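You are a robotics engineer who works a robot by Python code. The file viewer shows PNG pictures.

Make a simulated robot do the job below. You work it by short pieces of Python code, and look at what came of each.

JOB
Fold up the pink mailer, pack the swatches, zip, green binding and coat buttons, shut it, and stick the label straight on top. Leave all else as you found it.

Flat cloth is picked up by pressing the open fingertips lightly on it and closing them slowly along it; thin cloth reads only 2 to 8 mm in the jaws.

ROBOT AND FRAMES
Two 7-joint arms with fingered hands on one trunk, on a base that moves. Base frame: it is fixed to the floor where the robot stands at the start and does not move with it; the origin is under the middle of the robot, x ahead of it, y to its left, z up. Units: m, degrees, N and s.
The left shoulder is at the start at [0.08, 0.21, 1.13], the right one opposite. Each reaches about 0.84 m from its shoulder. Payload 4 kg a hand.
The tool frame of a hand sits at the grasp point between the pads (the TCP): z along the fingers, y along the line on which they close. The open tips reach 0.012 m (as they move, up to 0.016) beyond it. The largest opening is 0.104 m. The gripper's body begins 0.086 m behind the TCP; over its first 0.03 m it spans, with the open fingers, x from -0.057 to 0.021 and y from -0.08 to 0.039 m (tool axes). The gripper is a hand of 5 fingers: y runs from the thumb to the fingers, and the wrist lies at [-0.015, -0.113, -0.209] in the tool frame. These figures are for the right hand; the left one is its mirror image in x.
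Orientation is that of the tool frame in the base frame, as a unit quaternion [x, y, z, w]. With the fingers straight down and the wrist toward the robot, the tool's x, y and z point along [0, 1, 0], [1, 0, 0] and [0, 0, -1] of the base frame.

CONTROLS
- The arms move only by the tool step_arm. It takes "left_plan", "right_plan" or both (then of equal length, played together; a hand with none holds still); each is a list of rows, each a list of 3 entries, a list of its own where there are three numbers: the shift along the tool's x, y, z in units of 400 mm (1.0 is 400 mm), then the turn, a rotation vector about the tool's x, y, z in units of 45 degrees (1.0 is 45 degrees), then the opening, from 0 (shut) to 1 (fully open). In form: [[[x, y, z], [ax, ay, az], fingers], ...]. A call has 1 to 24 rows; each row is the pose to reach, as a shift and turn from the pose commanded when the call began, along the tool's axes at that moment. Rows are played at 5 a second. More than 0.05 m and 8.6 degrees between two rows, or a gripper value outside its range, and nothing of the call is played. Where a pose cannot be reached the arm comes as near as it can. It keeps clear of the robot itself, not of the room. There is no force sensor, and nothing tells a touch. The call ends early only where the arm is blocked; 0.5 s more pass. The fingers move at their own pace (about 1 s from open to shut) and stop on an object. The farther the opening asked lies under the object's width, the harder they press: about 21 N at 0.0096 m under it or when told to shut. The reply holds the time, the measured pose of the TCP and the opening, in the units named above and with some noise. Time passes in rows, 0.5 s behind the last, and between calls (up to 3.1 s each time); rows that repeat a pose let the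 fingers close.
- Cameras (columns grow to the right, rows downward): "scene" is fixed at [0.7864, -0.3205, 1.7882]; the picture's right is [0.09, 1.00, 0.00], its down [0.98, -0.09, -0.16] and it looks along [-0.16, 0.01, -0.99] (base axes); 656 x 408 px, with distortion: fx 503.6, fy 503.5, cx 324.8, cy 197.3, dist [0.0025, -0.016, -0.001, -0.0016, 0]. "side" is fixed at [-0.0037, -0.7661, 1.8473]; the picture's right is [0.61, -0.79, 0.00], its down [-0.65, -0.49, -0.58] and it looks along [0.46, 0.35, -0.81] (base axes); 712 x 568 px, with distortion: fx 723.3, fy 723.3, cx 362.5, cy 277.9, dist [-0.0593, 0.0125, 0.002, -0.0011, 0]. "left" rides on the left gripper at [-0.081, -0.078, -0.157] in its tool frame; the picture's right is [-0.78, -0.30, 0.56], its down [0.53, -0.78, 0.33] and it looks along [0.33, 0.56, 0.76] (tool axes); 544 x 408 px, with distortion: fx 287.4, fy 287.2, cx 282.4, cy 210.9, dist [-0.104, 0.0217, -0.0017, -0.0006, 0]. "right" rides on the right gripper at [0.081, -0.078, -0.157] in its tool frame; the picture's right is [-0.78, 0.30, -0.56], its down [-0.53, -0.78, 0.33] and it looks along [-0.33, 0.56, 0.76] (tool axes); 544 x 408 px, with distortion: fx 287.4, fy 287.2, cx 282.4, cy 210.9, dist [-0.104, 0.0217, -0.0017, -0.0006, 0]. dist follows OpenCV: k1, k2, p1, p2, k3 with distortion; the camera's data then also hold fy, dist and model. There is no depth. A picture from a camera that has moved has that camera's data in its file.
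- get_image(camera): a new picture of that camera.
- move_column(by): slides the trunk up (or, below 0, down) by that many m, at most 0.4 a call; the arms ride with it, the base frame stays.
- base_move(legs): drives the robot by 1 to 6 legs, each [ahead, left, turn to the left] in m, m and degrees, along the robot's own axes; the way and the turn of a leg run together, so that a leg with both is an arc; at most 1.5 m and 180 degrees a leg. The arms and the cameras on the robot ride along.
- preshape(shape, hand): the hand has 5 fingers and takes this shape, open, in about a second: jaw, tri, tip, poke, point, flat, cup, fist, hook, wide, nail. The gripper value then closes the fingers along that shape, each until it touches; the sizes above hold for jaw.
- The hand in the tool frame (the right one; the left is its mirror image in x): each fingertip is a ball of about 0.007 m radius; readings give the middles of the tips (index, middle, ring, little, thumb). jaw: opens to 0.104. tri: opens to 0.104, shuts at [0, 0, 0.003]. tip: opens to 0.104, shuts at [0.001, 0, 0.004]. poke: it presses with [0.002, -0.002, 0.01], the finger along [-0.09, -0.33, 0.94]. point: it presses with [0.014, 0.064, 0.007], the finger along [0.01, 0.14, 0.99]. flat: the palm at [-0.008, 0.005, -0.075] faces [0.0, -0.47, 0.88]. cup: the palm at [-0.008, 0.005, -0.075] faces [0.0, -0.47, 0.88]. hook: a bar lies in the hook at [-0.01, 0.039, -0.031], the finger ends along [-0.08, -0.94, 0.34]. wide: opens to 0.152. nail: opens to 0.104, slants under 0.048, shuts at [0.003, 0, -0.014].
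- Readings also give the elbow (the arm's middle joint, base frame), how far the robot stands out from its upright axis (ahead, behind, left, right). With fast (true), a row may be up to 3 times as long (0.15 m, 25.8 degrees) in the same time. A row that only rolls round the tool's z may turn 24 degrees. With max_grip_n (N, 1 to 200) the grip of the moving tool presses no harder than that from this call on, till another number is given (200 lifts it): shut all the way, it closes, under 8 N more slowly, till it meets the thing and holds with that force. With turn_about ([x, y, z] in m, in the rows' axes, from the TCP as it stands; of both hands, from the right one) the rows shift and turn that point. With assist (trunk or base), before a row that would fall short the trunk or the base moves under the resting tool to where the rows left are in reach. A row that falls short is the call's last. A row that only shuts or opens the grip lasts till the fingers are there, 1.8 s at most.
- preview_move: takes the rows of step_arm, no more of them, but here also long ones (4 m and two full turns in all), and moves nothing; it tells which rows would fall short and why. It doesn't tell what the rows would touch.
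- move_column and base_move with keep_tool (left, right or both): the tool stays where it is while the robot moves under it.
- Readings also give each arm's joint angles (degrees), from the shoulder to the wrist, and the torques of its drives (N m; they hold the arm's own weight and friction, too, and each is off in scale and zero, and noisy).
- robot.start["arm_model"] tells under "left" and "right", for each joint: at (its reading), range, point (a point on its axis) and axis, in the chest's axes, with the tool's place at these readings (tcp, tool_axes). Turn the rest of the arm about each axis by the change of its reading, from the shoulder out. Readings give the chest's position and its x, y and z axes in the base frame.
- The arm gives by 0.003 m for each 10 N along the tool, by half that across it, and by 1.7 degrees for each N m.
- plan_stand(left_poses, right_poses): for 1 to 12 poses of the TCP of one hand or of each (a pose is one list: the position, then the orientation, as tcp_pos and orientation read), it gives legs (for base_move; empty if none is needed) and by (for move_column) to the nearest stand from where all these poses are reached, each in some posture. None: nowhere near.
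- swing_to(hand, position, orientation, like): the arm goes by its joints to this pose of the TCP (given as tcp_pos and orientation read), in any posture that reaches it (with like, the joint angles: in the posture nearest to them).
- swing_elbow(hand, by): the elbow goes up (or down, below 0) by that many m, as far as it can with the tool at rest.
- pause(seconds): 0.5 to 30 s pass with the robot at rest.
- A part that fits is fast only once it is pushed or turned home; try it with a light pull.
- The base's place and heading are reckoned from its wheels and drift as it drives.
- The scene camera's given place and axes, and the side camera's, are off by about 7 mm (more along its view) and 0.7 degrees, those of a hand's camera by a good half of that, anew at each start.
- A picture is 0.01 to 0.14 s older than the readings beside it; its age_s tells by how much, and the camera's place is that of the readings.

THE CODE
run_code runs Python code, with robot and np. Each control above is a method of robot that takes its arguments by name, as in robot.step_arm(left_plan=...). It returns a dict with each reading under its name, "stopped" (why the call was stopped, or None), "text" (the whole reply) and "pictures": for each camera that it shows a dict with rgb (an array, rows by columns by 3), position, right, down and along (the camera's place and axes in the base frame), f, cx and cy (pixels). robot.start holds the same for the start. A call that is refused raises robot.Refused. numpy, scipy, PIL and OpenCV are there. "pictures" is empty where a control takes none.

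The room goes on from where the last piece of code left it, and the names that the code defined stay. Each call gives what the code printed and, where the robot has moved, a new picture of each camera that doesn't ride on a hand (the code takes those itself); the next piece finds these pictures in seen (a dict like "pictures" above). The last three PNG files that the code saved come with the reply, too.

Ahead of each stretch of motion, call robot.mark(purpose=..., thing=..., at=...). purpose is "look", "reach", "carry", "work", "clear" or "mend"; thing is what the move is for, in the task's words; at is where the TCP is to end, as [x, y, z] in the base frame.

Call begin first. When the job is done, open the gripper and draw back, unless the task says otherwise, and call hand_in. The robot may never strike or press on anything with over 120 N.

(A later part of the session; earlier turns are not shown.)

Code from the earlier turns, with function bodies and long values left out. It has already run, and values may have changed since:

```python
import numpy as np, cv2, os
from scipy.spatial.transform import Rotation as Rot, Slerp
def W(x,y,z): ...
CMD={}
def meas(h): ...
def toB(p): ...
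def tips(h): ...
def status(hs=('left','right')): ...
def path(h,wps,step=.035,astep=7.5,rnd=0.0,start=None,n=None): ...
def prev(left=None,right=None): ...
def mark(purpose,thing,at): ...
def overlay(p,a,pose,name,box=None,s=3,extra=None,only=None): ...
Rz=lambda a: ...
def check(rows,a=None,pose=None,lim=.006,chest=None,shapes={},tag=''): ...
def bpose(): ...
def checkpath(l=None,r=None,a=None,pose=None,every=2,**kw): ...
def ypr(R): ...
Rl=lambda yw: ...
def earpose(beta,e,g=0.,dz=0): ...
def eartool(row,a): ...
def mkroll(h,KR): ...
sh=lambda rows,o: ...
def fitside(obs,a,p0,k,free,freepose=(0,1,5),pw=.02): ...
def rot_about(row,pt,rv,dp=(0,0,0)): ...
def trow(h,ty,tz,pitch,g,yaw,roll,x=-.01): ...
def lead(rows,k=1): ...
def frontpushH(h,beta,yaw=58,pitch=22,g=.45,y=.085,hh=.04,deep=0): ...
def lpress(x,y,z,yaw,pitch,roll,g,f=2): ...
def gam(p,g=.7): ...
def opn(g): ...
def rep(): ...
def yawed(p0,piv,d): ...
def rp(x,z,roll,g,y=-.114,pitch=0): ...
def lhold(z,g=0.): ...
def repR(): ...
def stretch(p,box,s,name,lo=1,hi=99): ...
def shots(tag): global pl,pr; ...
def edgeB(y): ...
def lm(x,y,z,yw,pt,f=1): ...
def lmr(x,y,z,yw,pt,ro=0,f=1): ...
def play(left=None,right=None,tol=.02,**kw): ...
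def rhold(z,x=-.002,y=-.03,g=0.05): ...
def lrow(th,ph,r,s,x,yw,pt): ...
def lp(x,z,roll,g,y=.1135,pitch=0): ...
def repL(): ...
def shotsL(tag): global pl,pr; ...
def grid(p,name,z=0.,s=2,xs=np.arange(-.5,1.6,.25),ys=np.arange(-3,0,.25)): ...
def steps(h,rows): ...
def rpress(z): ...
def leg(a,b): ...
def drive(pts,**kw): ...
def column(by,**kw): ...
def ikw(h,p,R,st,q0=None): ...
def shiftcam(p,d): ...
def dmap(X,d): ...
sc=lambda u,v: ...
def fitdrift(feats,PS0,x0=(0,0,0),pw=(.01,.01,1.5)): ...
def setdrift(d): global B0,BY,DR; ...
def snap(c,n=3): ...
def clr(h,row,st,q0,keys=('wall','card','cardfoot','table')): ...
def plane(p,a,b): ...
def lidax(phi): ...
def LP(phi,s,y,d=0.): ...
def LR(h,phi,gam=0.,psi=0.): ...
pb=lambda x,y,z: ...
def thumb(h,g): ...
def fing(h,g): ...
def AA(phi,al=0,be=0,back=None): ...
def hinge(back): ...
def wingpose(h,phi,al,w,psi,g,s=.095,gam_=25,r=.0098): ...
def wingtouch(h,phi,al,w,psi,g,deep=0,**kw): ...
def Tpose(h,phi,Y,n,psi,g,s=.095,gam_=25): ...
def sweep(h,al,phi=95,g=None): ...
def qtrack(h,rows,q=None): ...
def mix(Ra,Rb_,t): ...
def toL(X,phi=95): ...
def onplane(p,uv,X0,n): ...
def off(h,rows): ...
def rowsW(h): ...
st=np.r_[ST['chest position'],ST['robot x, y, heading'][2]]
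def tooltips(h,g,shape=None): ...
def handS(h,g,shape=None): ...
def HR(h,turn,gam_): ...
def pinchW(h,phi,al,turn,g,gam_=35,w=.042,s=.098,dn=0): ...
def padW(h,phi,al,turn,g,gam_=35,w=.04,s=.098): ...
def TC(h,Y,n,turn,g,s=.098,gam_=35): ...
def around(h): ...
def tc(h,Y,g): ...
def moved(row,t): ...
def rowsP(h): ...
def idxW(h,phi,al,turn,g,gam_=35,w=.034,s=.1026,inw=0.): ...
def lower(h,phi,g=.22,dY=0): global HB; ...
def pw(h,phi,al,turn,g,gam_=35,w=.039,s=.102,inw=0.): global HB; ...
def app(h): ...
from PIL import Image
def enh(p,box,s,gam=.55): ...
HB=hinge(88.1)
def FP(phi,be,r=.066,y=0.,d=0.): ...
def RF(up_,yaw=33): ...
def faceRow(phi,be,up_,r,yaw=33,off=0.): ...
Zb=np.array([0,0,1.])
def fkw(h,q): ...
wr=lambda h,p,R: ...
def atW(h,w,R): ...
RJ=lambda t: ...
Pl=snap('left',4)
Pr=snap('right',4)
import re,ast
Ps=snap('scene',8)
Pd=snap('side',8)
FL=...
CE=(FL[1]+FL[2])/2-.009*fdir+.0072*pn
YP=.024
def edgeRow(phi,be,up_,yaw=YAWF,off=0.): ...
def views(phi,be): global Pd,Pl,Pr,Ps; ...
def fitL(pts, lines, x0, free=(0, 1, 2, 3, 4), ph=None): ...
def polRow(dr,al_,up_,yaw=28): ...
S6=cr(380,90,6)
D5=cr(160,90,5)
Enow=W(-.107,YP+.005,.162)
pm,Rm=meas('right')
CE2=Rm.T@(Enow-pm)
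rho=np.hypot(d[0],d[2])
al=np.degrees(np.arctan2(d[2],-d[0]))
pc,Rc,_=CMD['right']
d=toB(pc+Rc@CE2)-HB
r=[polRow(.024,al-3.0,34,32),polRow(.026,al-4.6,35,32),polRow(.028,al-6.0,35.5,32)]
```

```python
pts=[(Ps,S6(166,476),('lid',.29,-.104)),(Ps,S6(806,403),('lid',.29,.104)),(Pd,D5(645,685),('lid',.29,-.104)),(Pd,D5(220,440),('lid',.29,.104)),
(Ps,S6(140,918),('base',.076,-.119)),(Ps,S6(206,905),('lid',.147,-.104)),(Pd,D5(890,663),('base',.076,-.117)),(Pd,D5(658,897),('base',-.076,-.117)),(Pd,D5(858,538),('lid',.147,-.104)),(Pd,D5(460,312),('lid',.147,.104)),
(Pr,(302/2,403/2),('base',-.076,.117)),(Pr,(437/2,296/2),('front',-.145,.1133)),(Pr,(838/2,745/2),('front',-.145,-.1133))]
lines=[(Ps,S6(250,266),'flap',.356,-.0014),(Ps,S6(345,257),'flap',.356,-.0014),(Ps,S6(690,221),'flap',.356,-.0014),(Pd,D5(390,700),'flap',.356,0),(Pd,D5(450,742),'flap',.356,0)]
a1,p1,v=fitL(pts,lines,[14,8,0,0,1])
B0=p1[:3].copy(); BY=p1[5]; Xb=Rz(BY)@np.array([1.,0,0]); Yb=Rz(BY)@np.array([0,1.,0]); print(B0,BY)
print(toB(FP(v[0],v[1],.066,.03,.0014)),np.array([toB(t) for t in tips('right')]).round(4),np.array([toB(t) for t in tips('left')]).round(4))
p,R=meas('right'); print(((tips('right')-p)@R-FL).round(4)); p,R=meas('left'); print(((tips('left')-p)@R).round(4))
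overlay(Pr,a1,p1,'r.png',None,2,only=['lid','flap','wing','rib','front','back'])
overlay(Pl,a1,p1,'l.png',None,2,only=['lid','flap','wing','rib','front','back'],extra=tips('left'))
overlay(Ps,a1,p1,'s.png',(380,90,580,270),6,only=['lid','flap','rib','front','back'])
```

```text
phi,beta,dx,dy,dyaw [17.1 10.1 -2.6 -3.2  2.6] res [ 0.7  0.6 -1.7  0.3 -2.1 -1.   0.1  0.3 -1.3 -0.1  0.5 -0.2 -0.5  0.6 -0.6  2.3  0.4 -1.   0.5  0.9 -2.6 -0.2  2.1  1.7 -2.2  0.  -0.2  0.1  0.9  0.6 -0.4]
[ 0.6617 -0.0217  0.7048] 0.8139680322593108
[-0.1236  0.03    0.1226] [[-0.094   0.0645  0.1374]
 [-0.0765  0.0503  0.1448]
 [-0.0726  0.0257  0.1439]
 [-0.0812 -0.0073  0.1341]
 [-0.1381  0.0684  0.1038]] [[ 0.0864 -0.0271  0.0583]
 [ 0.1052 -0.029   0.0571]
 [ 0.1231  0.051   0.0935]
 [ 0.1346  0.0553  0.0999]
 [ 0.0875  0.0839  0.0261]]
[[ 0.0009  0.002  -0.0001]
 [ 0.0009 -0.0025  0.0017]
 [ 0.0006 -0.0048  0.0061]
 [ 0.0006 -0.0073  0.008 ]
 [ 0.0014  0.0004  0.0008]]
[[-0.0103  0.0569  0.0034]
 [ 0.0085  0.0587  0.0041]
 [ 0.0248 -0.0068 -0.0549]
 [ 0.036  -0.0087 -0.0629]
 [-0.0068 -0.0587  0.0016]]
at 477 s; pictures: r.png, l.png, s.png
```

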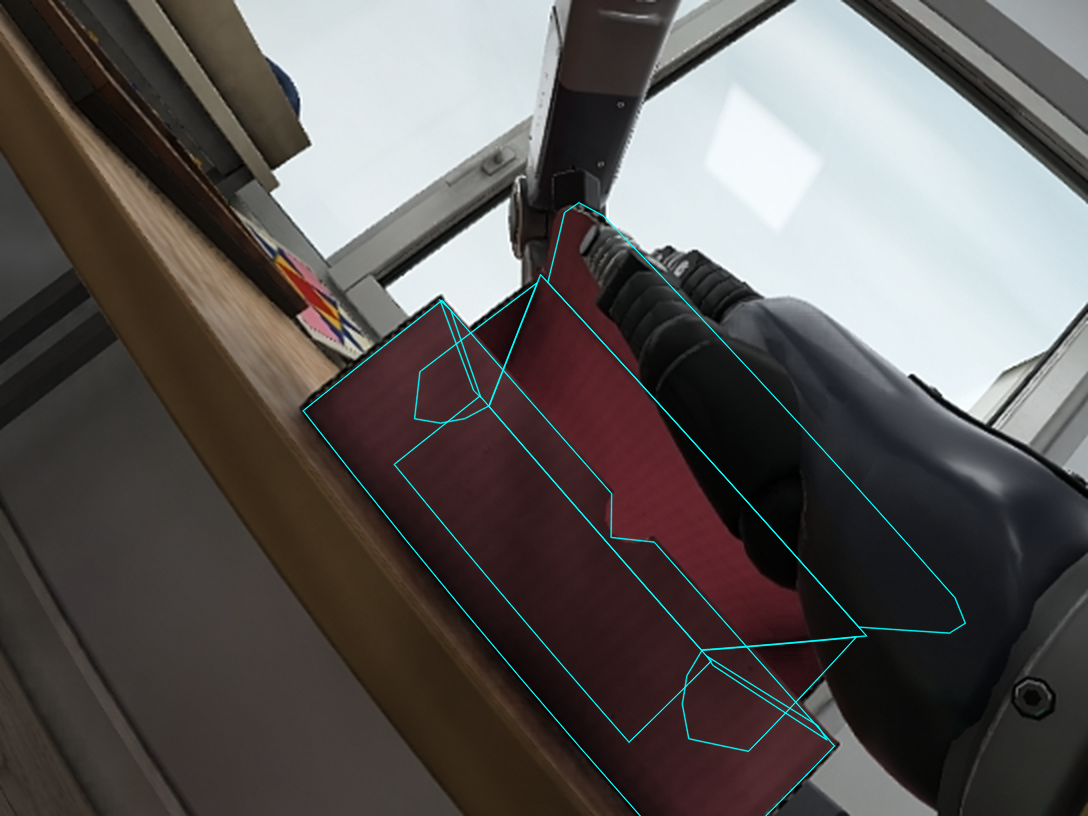

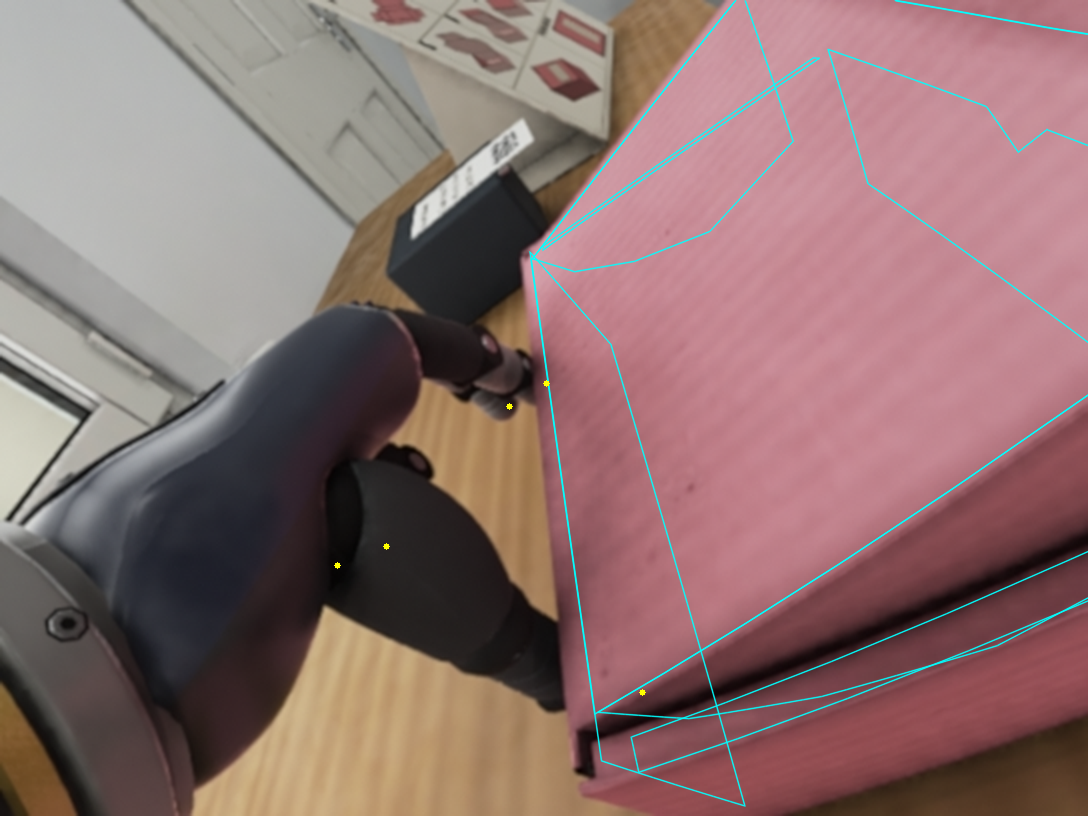

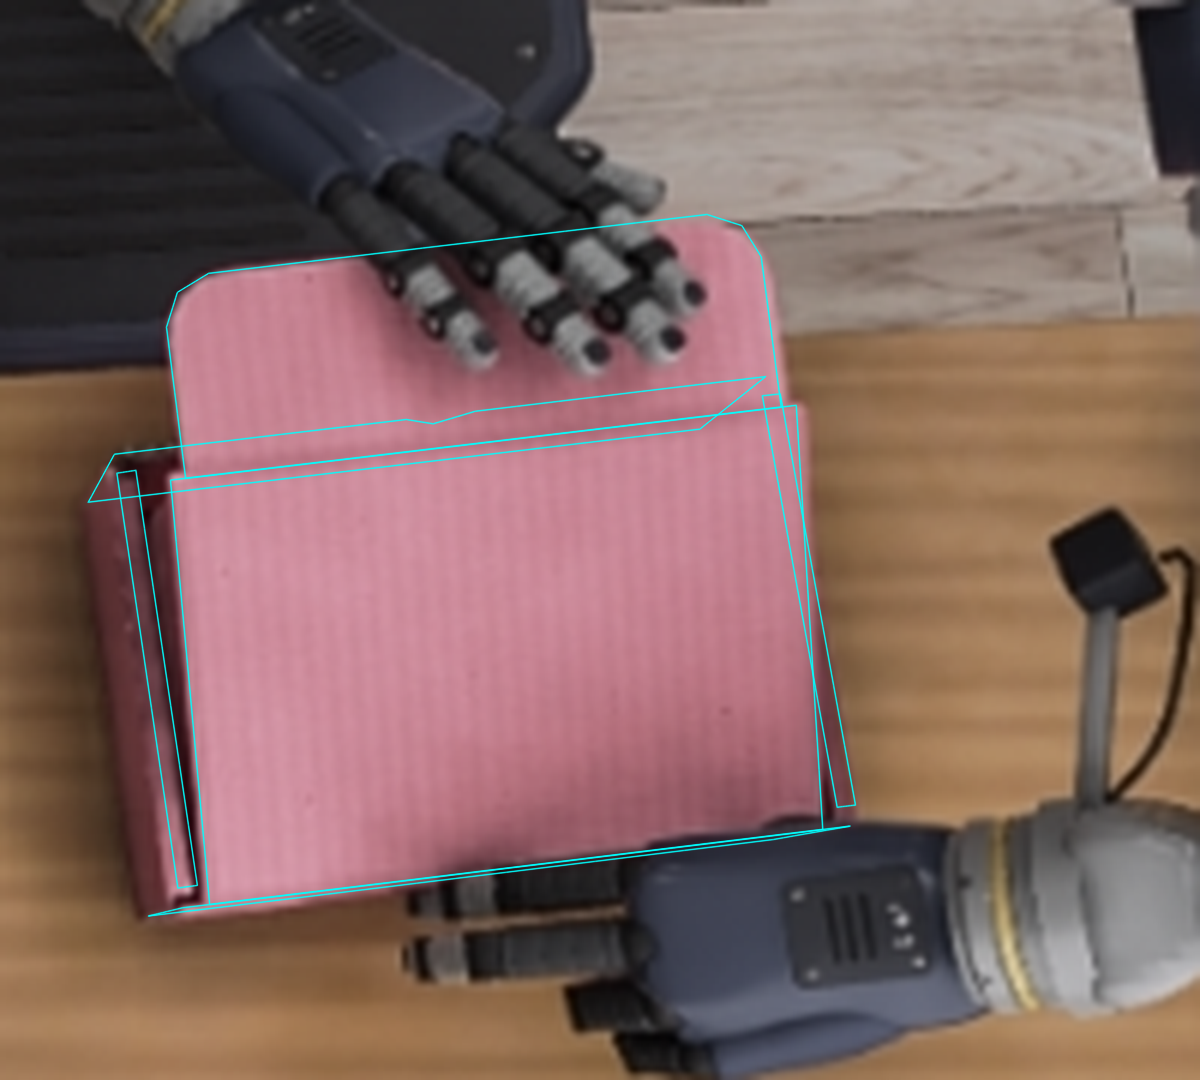

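```python
t_=robot.preview_move(left_plan=[[[0,0,0],[0,0,0],1]],right_plan=[[[0,0,0],[0,0,0],1]])['text']
for h,m in zip(('left','right'),re.findall(r'(\[\[.*\]\])',t_)):
    T_=np.array(ast.literal_eval(m)); p,R=meas(h); print(h,((T_-p)@R).round(4))
print(t_[:60])
def lever(phi):
    C=toB(LP(phi,.143,0)); Ax=np.array([-.0797,0,.069]); d=C-Ax; a=np.hypot(d[0],d[2]); psi=-np.degrees(np.arctan2(d[2],d[0]))+np.degrees(np.arcsin(.0014/a)); return phi-psi,a
for f in (.7,2,3,4.5,6,9,12,15,18,22,25): print(f,np.round(lever(f),3))
piv=W(.0885,.03,.074)
Rl=Rot.from_rotvec(-Yb*np.radians(30)).as_matrix(); pL,RL_,_=CMD['left']
Ln=[piv+Rl@(pL-piv),Rl@RL_,1.]
for dx in (0,.002,.004):
    check({'left':[Ln[0]+dx*Xb-.003*Zb,Ln[1],1.]},AA(30,88,100),bpose(),lim=.012)
check({'left':CMD['left']},AA(17,88,10),bpose(),lim=.012)
print(ikw('left',Ln[0],Ln[1],st), toB(Ln[0]))
```

```text
left [[-0.0106  0.0545  0.0059]
 [ 0.0073  0.0592  0.0053]
 [ 0.0238 -0.0062 -0.0533]
 [ 0.0346 -0.0078 -0.0607]
 [-0.0017 -0.0586  0.0033]]
right [[ 0.0103  0.0952 -0.0206]
 [-0.0113  0.1054 -0.016 ]
 [-0.0342  0.098  -0.0201]
 [-0.057   0.0736 -0.0303]
 [ 0.0389  0.0567 -0.0445]]
every row is in reach
left fingertips at the last pose, as n
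0.7 [9.35  0.016]
2 [21.841  0.017]
3 [30.295  0.018]
4.5 [40.94  0.02]
6 [49.409  0.023]
9 [61.639  0.03 ]
12 [69.965  0.037]
15 [76.086  0.044]
18 [80.891  0.051]
22 [86.05   0.061]
25 [89.317  0.069]
 l/back:index-2,thumb+0,indexTip+7 | l/lid:index-2,thumb+0 | l/wingL:thumb+12
 l/back:index-1,thumb+2,indexTip+9 | l/lid:index-1,thumb+2
 l/back:index+1,thumb+4,indexTip+11 | l/lid:index+1,thumb+4
 l/back:index-1,indexTip-1,thumb+2,thumbTip+7 | l/lid:index+0,thumb+4,indexTip+7
(array([  -6.,   30.,    8.,   56.,   53.,  -70., -114.]), np.float64(0.0), np.float64(0.0), array([0.4 , 0.18, 0.91])) [0.1096 0.0272 0.0516]
at 477 s; pictures: scene, side
```

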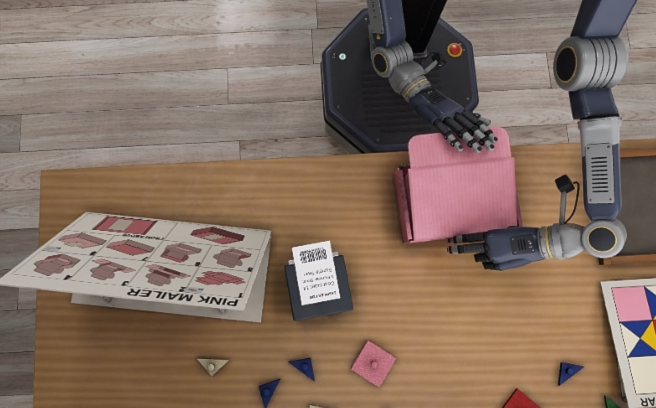

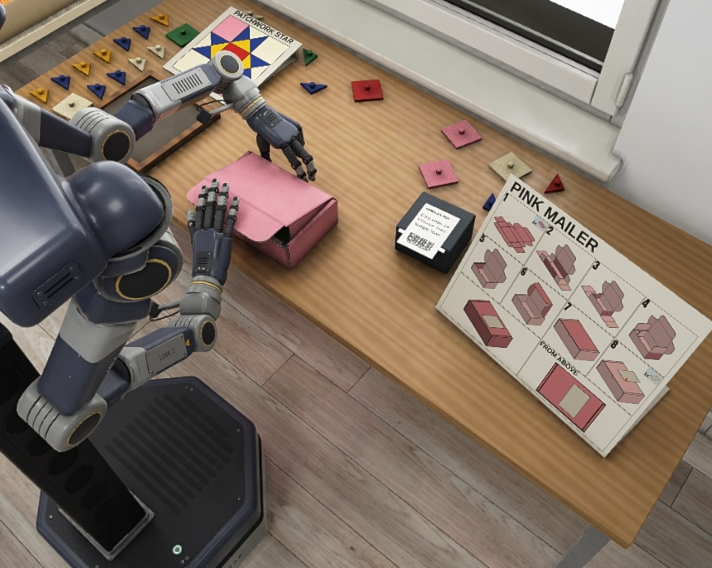

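```python
RT=FL[2]+np.array([0,-.001,.0015])
def tipRow(x,z,up_,yaw=32,y=.022):
    R=RF(up_,yaw); return [W(x,y,z)-R@RT,R,1.]
print(toB(CMD['right'][0]+CMD['right'][1]@RT), ypr(CMD['right'][1]))
r=[tipRow(-.085,.135,35.5,30.5,.023),tipRow(-.098,.127,35,31),tipRow(-.109,.118,35),tipRow(-.116,.106,34),tipRow(-.118,.092,33),tipRow(-.1185,.079,32),tipRow(-.1185,.070,32)]
l=path('left',[[Ln[0]+.001*Xb-.003*Zb,Ln[1],1.]],n=6)
print(steps('right',r),steps('left',l),qtrack('right',r)[-1])
check({'right':r[-1],'left':l[-1]},AA(.7,88,9.4),bpose(),lim=.02)
mark('work','front flap of the pink mailer: bend it over the front wall',r[-1][0])
play(l,r); status()
views(1,12); print(np.array([toB(t) for t in tips('left')]).round(4))
```

```text
[-0.0716  0.0254  0.1477] [ 24.  59. -18.]
(np.float64(0.018), np.float64(1.6)) (np.float64(0.003), np.float64(5.0)) [21, -29, -21, 64, -42, 57, 0]
 r/flap:littleTip-8,middle-7,ring-6,middleTip-6 | l/back:index-2,thumb+1,indexTip+8,middle+17 | l/lid:index-1,thumb+1,indexTip+15,middle+18 | l/wingL:thumb+12 | l/ribL:thumb+20 | l/inL:thumb+19 | hands middleTip-cam 126
t 478.7 stopped None chest [0.185, 0.0011, 1.1784]
left tcp [0.7707 0.008  0.7524] B [0.1094 0.0281 0.0476] err mm [-1.2  1.  -1. ] ang [-0.2  0.1 -0. ] w 0.1041
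   q [-6.3, 30.4, 8.4, 55.7, 53.5, -70.2, -114.5] tau [-0.17, 12.57, 0.07, 6.1, 1.06, 0.03, 0.1] elbow [0.406, 0.1819, 0.9102]
right tcp [ 0.5091 -0.0121  0.6752] B [-0.1524  0.0117 -0.0296] err mm [-0.5  0.7  0.2] ang [ 0.  -0.3 -0.2] w 0.0
   q [21.0, -28.9, -21.0, 64.3, -41.6, 57.7, -1.0] tau [0.6, -1.54, -1.66, 3.61, 0.32, 0.58, 0.08] elbow [0.1051, -0.1582, 0.9256]
[[-0.1413  0.0606  0.0569]
 [-0.1234  0.0471  0.0687]
 [-0.1199  0.0228  0.0705]
 [-0.1296 -0.0085  0.0667]]
[[ 0.0951 -0.0275  0.0552]
 [ 0.1112 -0.0292  0.0633]
 [ 0.1086  0.0507  0.1039]
 [ 0.1154  0.0549  0.1152]
 [ 0.118   0.0846  0.0307]]
at 479 s; pictures: scene, side, r.png, s.png, d.png
```

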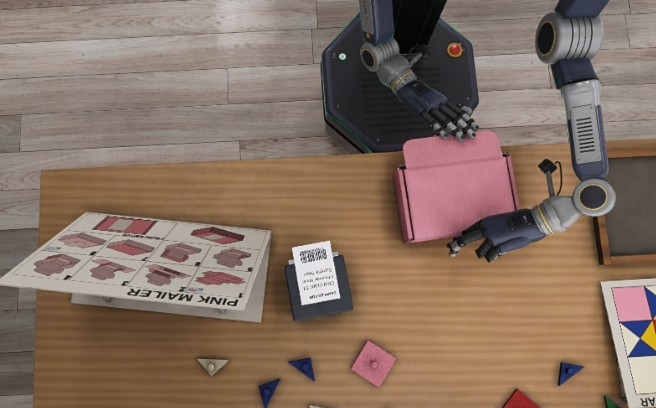

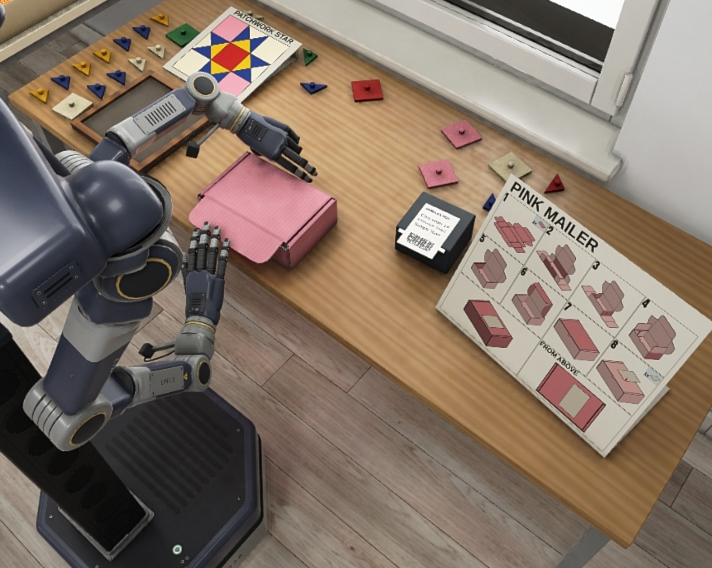

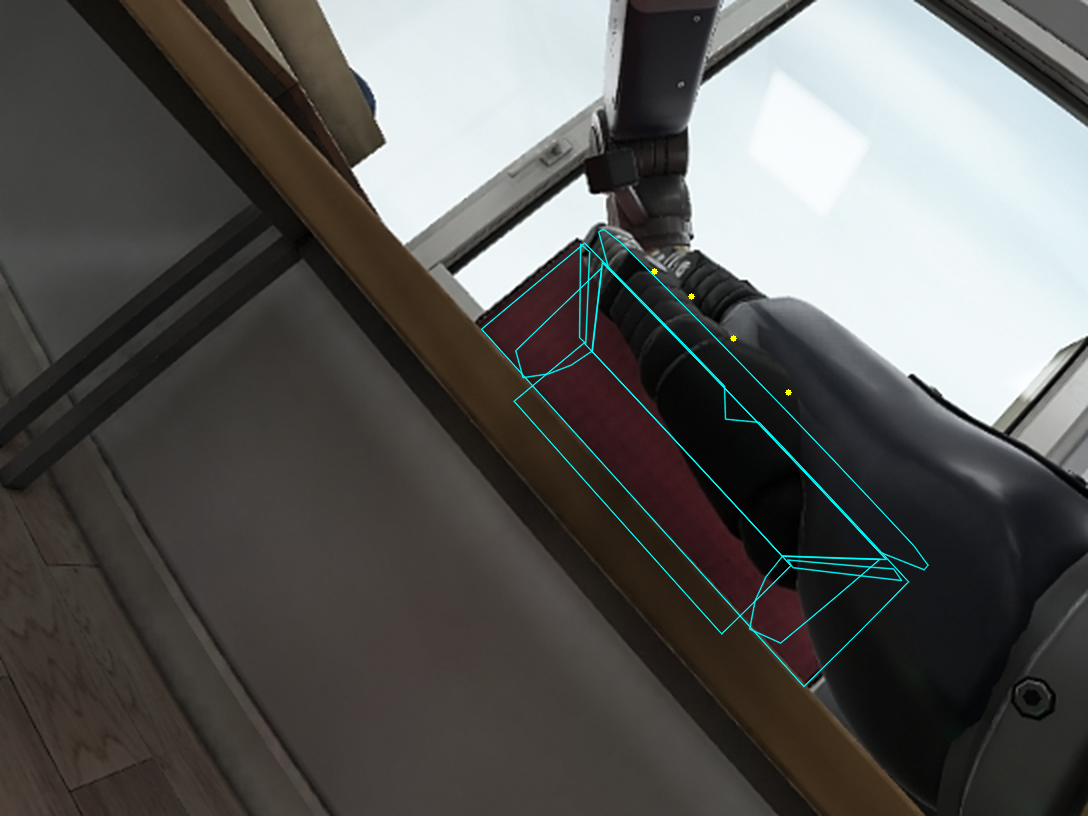

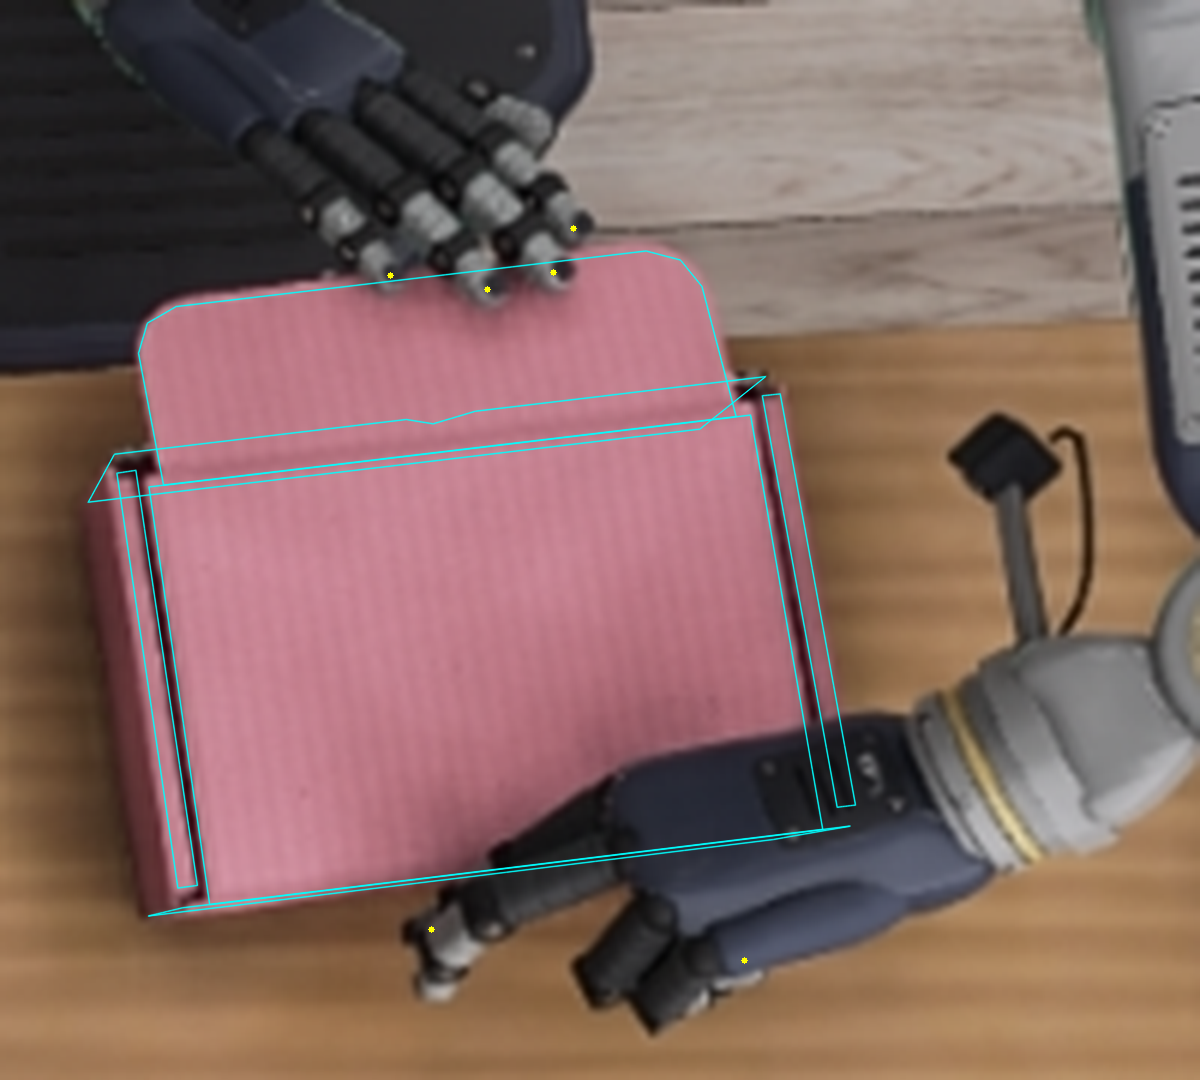

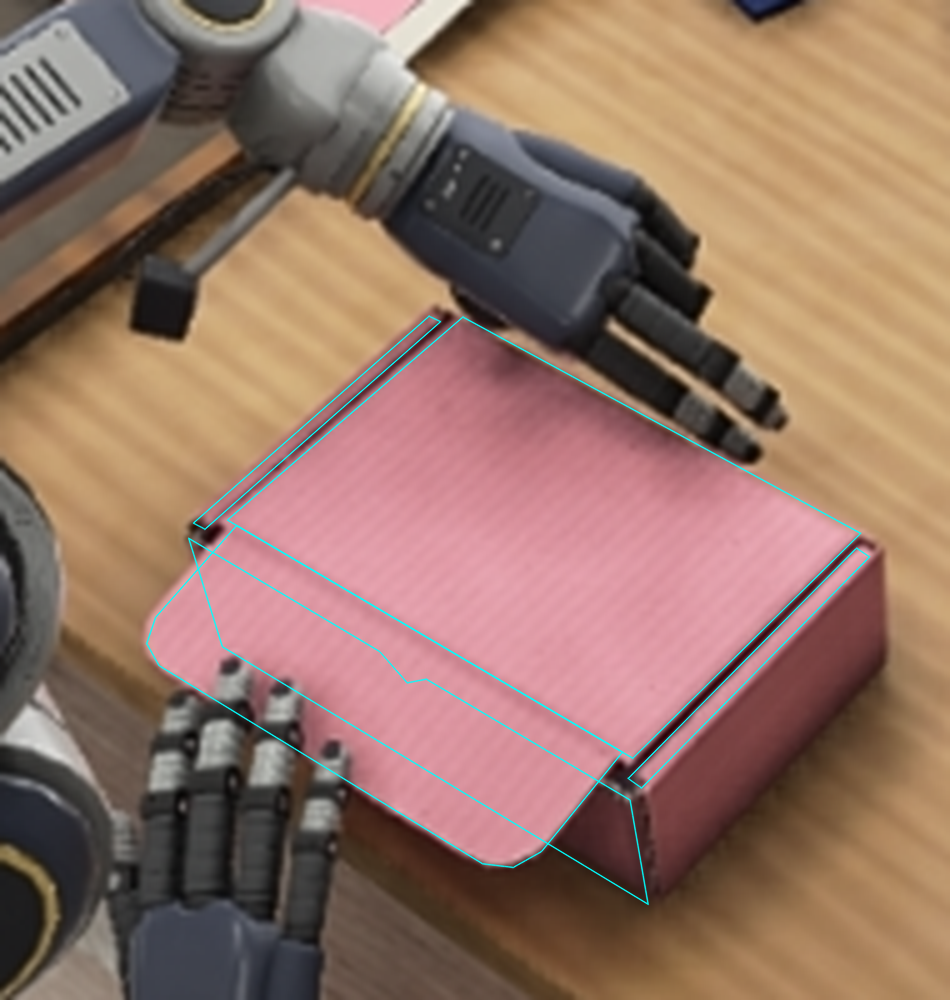

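```python
r=[tipRow(-.1175,.0645,32),tipRow(-.1145,.059,32),tipRow(-.110,.0545,32.5),tipRow(-.1045,.0515,33),tipRow(-.100,.051,33)]
check({'right':r[-1]},AA(6,88,50),bpose(),lim=.02)
mark('work','front flap of the pink mailer: bend it over the front wall',r[-1][0])
play(None,r); status()
views(6,50); print(np.array([toB(t) for t in tips('left')]).round(4))
```

```text
r/front:ringTip+13,middleTip+15 | r/flap:middleTip-9,ringTip-9,littleTip-8,middle-5
t 480.2 stopped None chest [0.1847, 0.001, 1.1784]
left tcp [0.7712 0.0077 0.7533] B [0.1099 0.0278 0.0485] err mm [-0.7  0.7 -0.1] ang [-0.1  0.2  0.2] w 0.1028
   q [-6.3, 30.6, 8.5, 55.5, 53.4, -70.0, -114.3] tau [-0.73, 10.29, -0.32, 5.85, 0.87, -0.59, 0.1] elbow [0.4037, 0.1816, 0.9108]
right tcp [ 0.5261 -0.0112  0.6581] B [-0.1354  0.0124 -0.0467] err mm [-3.7  1.3  2.7] ang [ 0.2 -0.8 -0. ] w 0.0
   q [24.4, -23.1, -25.2, 55.9, -38.8, 60.8, -4.2] tau [0.96, -0.36, 0.53, 3.78, 0.52, -0.58, 0.4] elbow [0.1325, -0.1603, 0.9092]
[[-0.1267  0.061   0.0402]
 [-0.1089  0.048   0.0529]
 [-0.1064  0.0231  0.0551]
 [-0.1145 -0.0075  0.0481]]
[[ 0.0964 -0.0285  0.0572]
 [ 0.1119 -0.0295  0.0641]
 [ 0.1091  0.0503  0.1048]
 [ 0.1158  0.0545  0.1162]
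 [ 0.1183  0.0844  0.0316]]
at 480 s; pictures: scene, side, r.png, s.png, d.png
```

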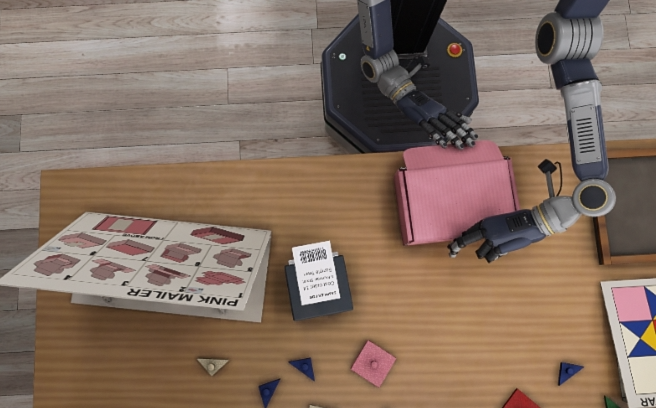

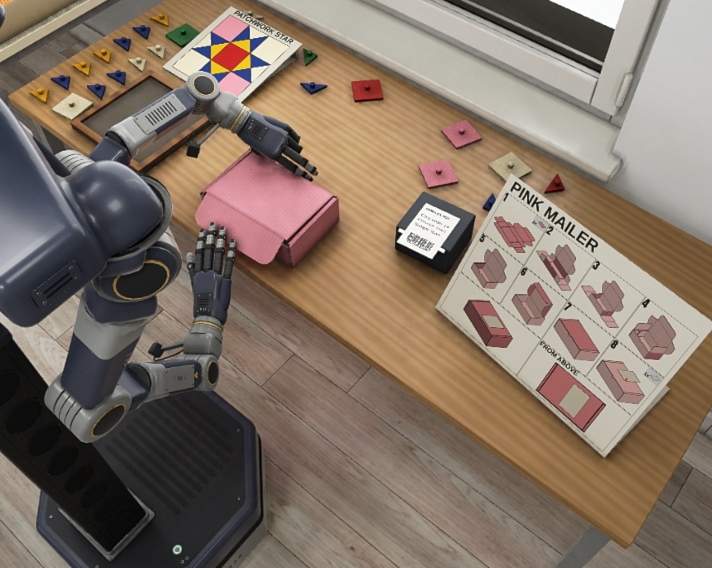

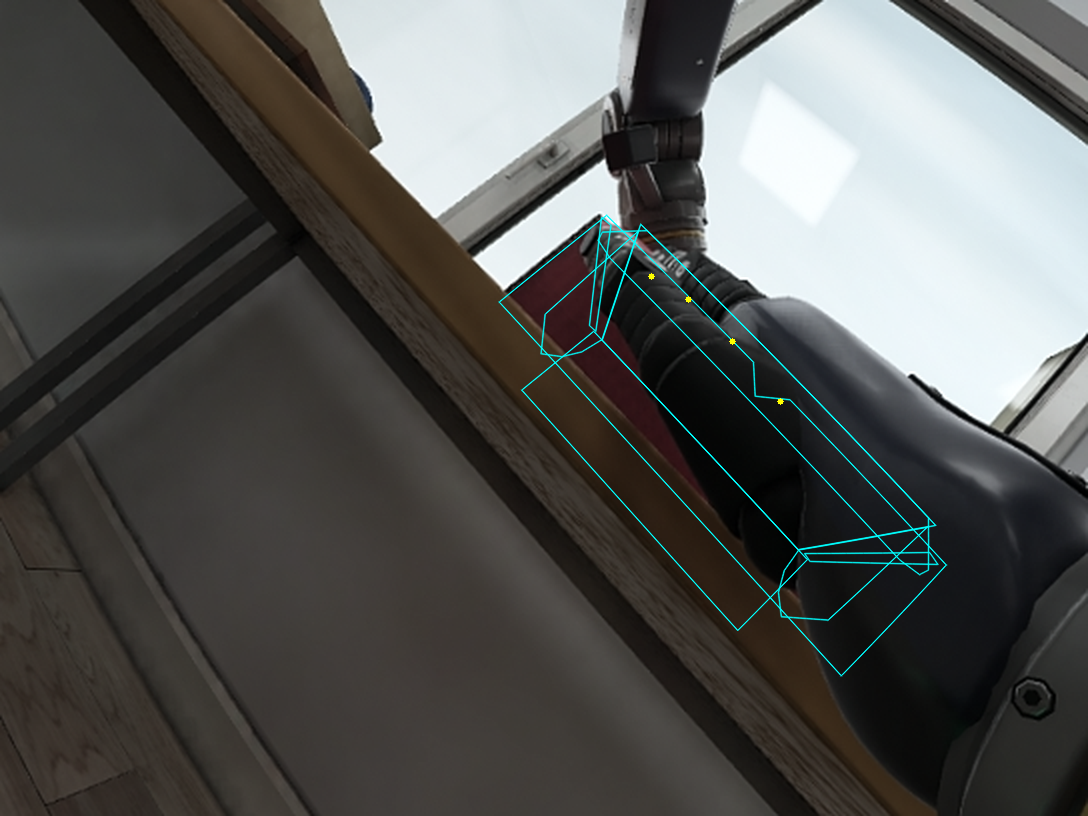

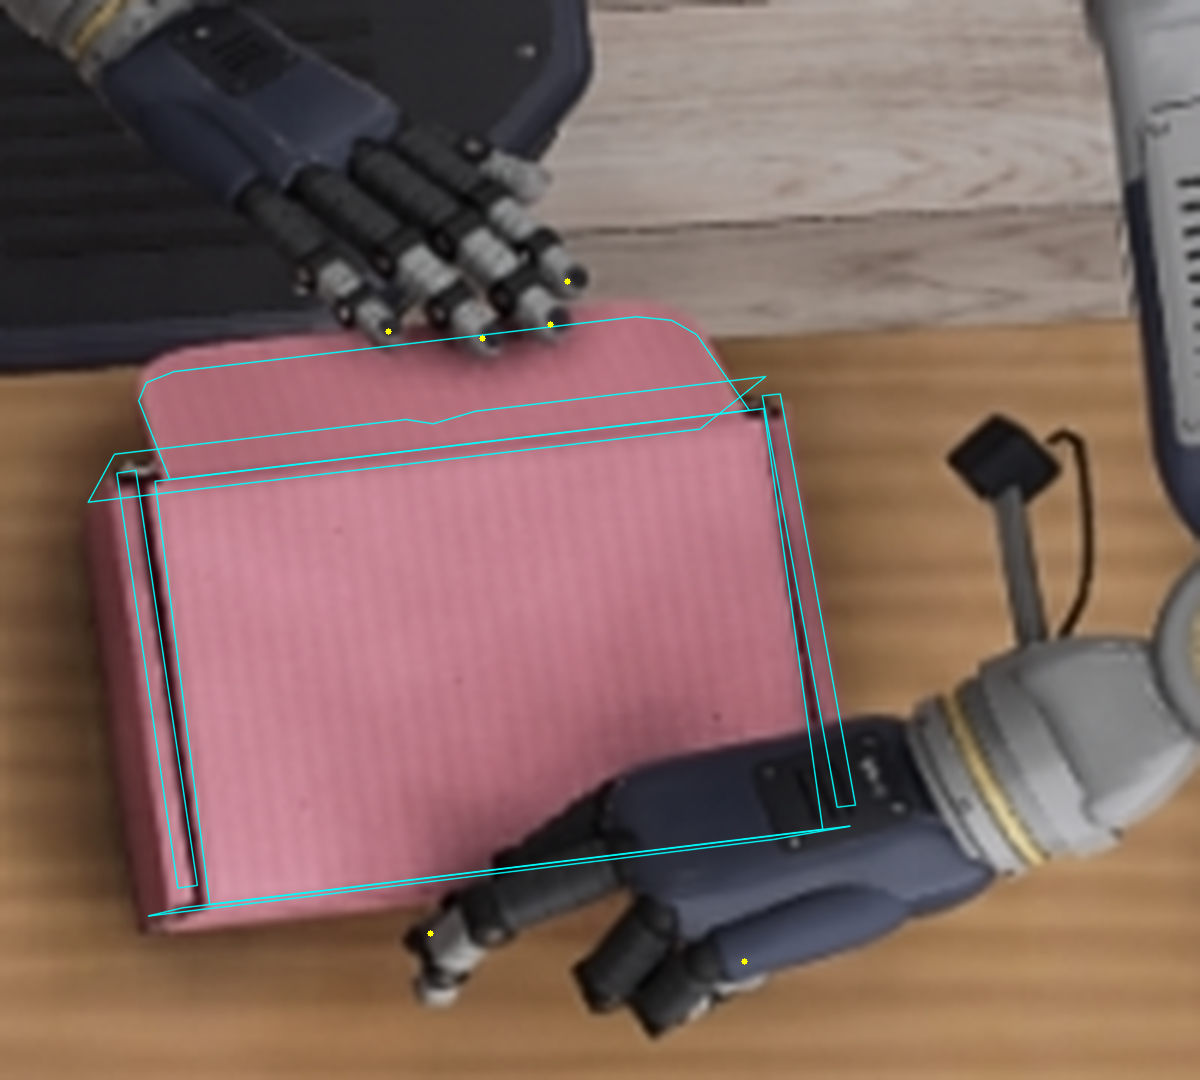

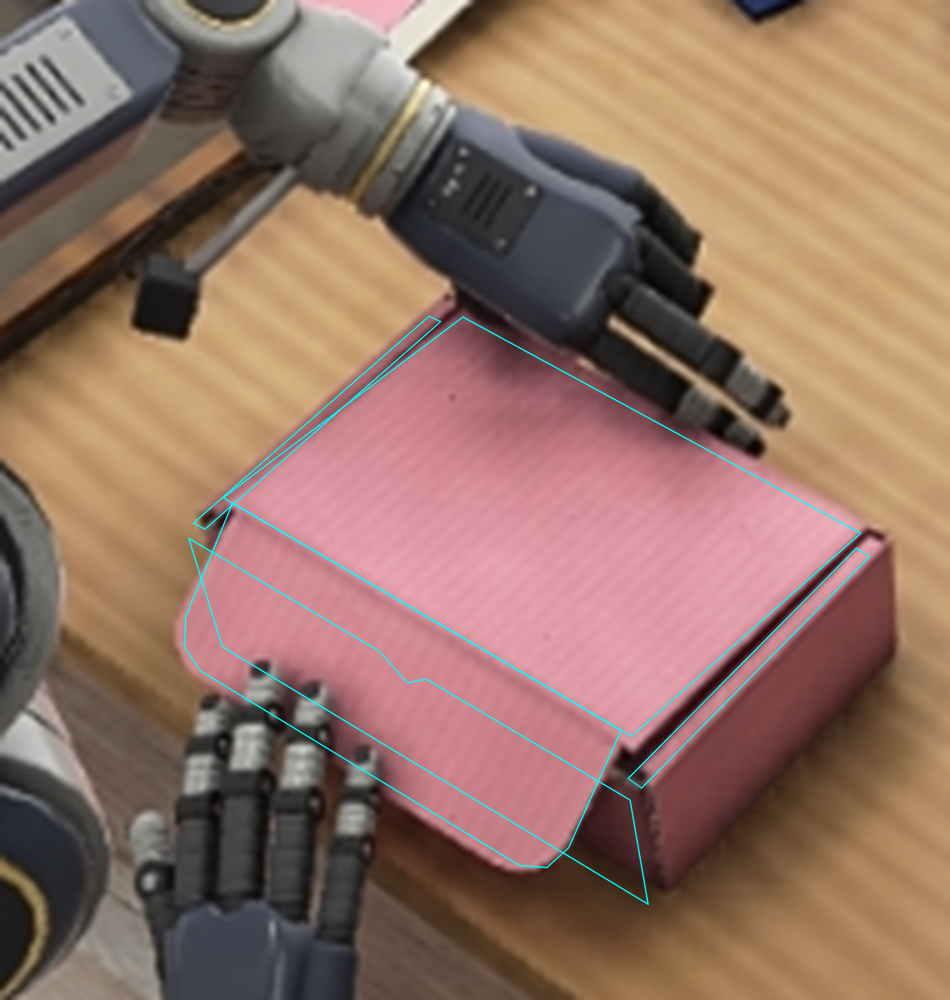

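```python
Ps=snap('scene',10); Pd=snap('side',10)
Image.fromarray(enh(Ps,(388,130,522,252),9,.9)).save('s.png')
Image.fromarray(enh(Pd,(188,140,345,275),8,.8)).save('d.png')
Image.fromarray(enh(Pl,(0,0,544,408),2,.7)).save('l.png')
```

```text
at 480 s; pictures: s.png, d.png, l.png
```

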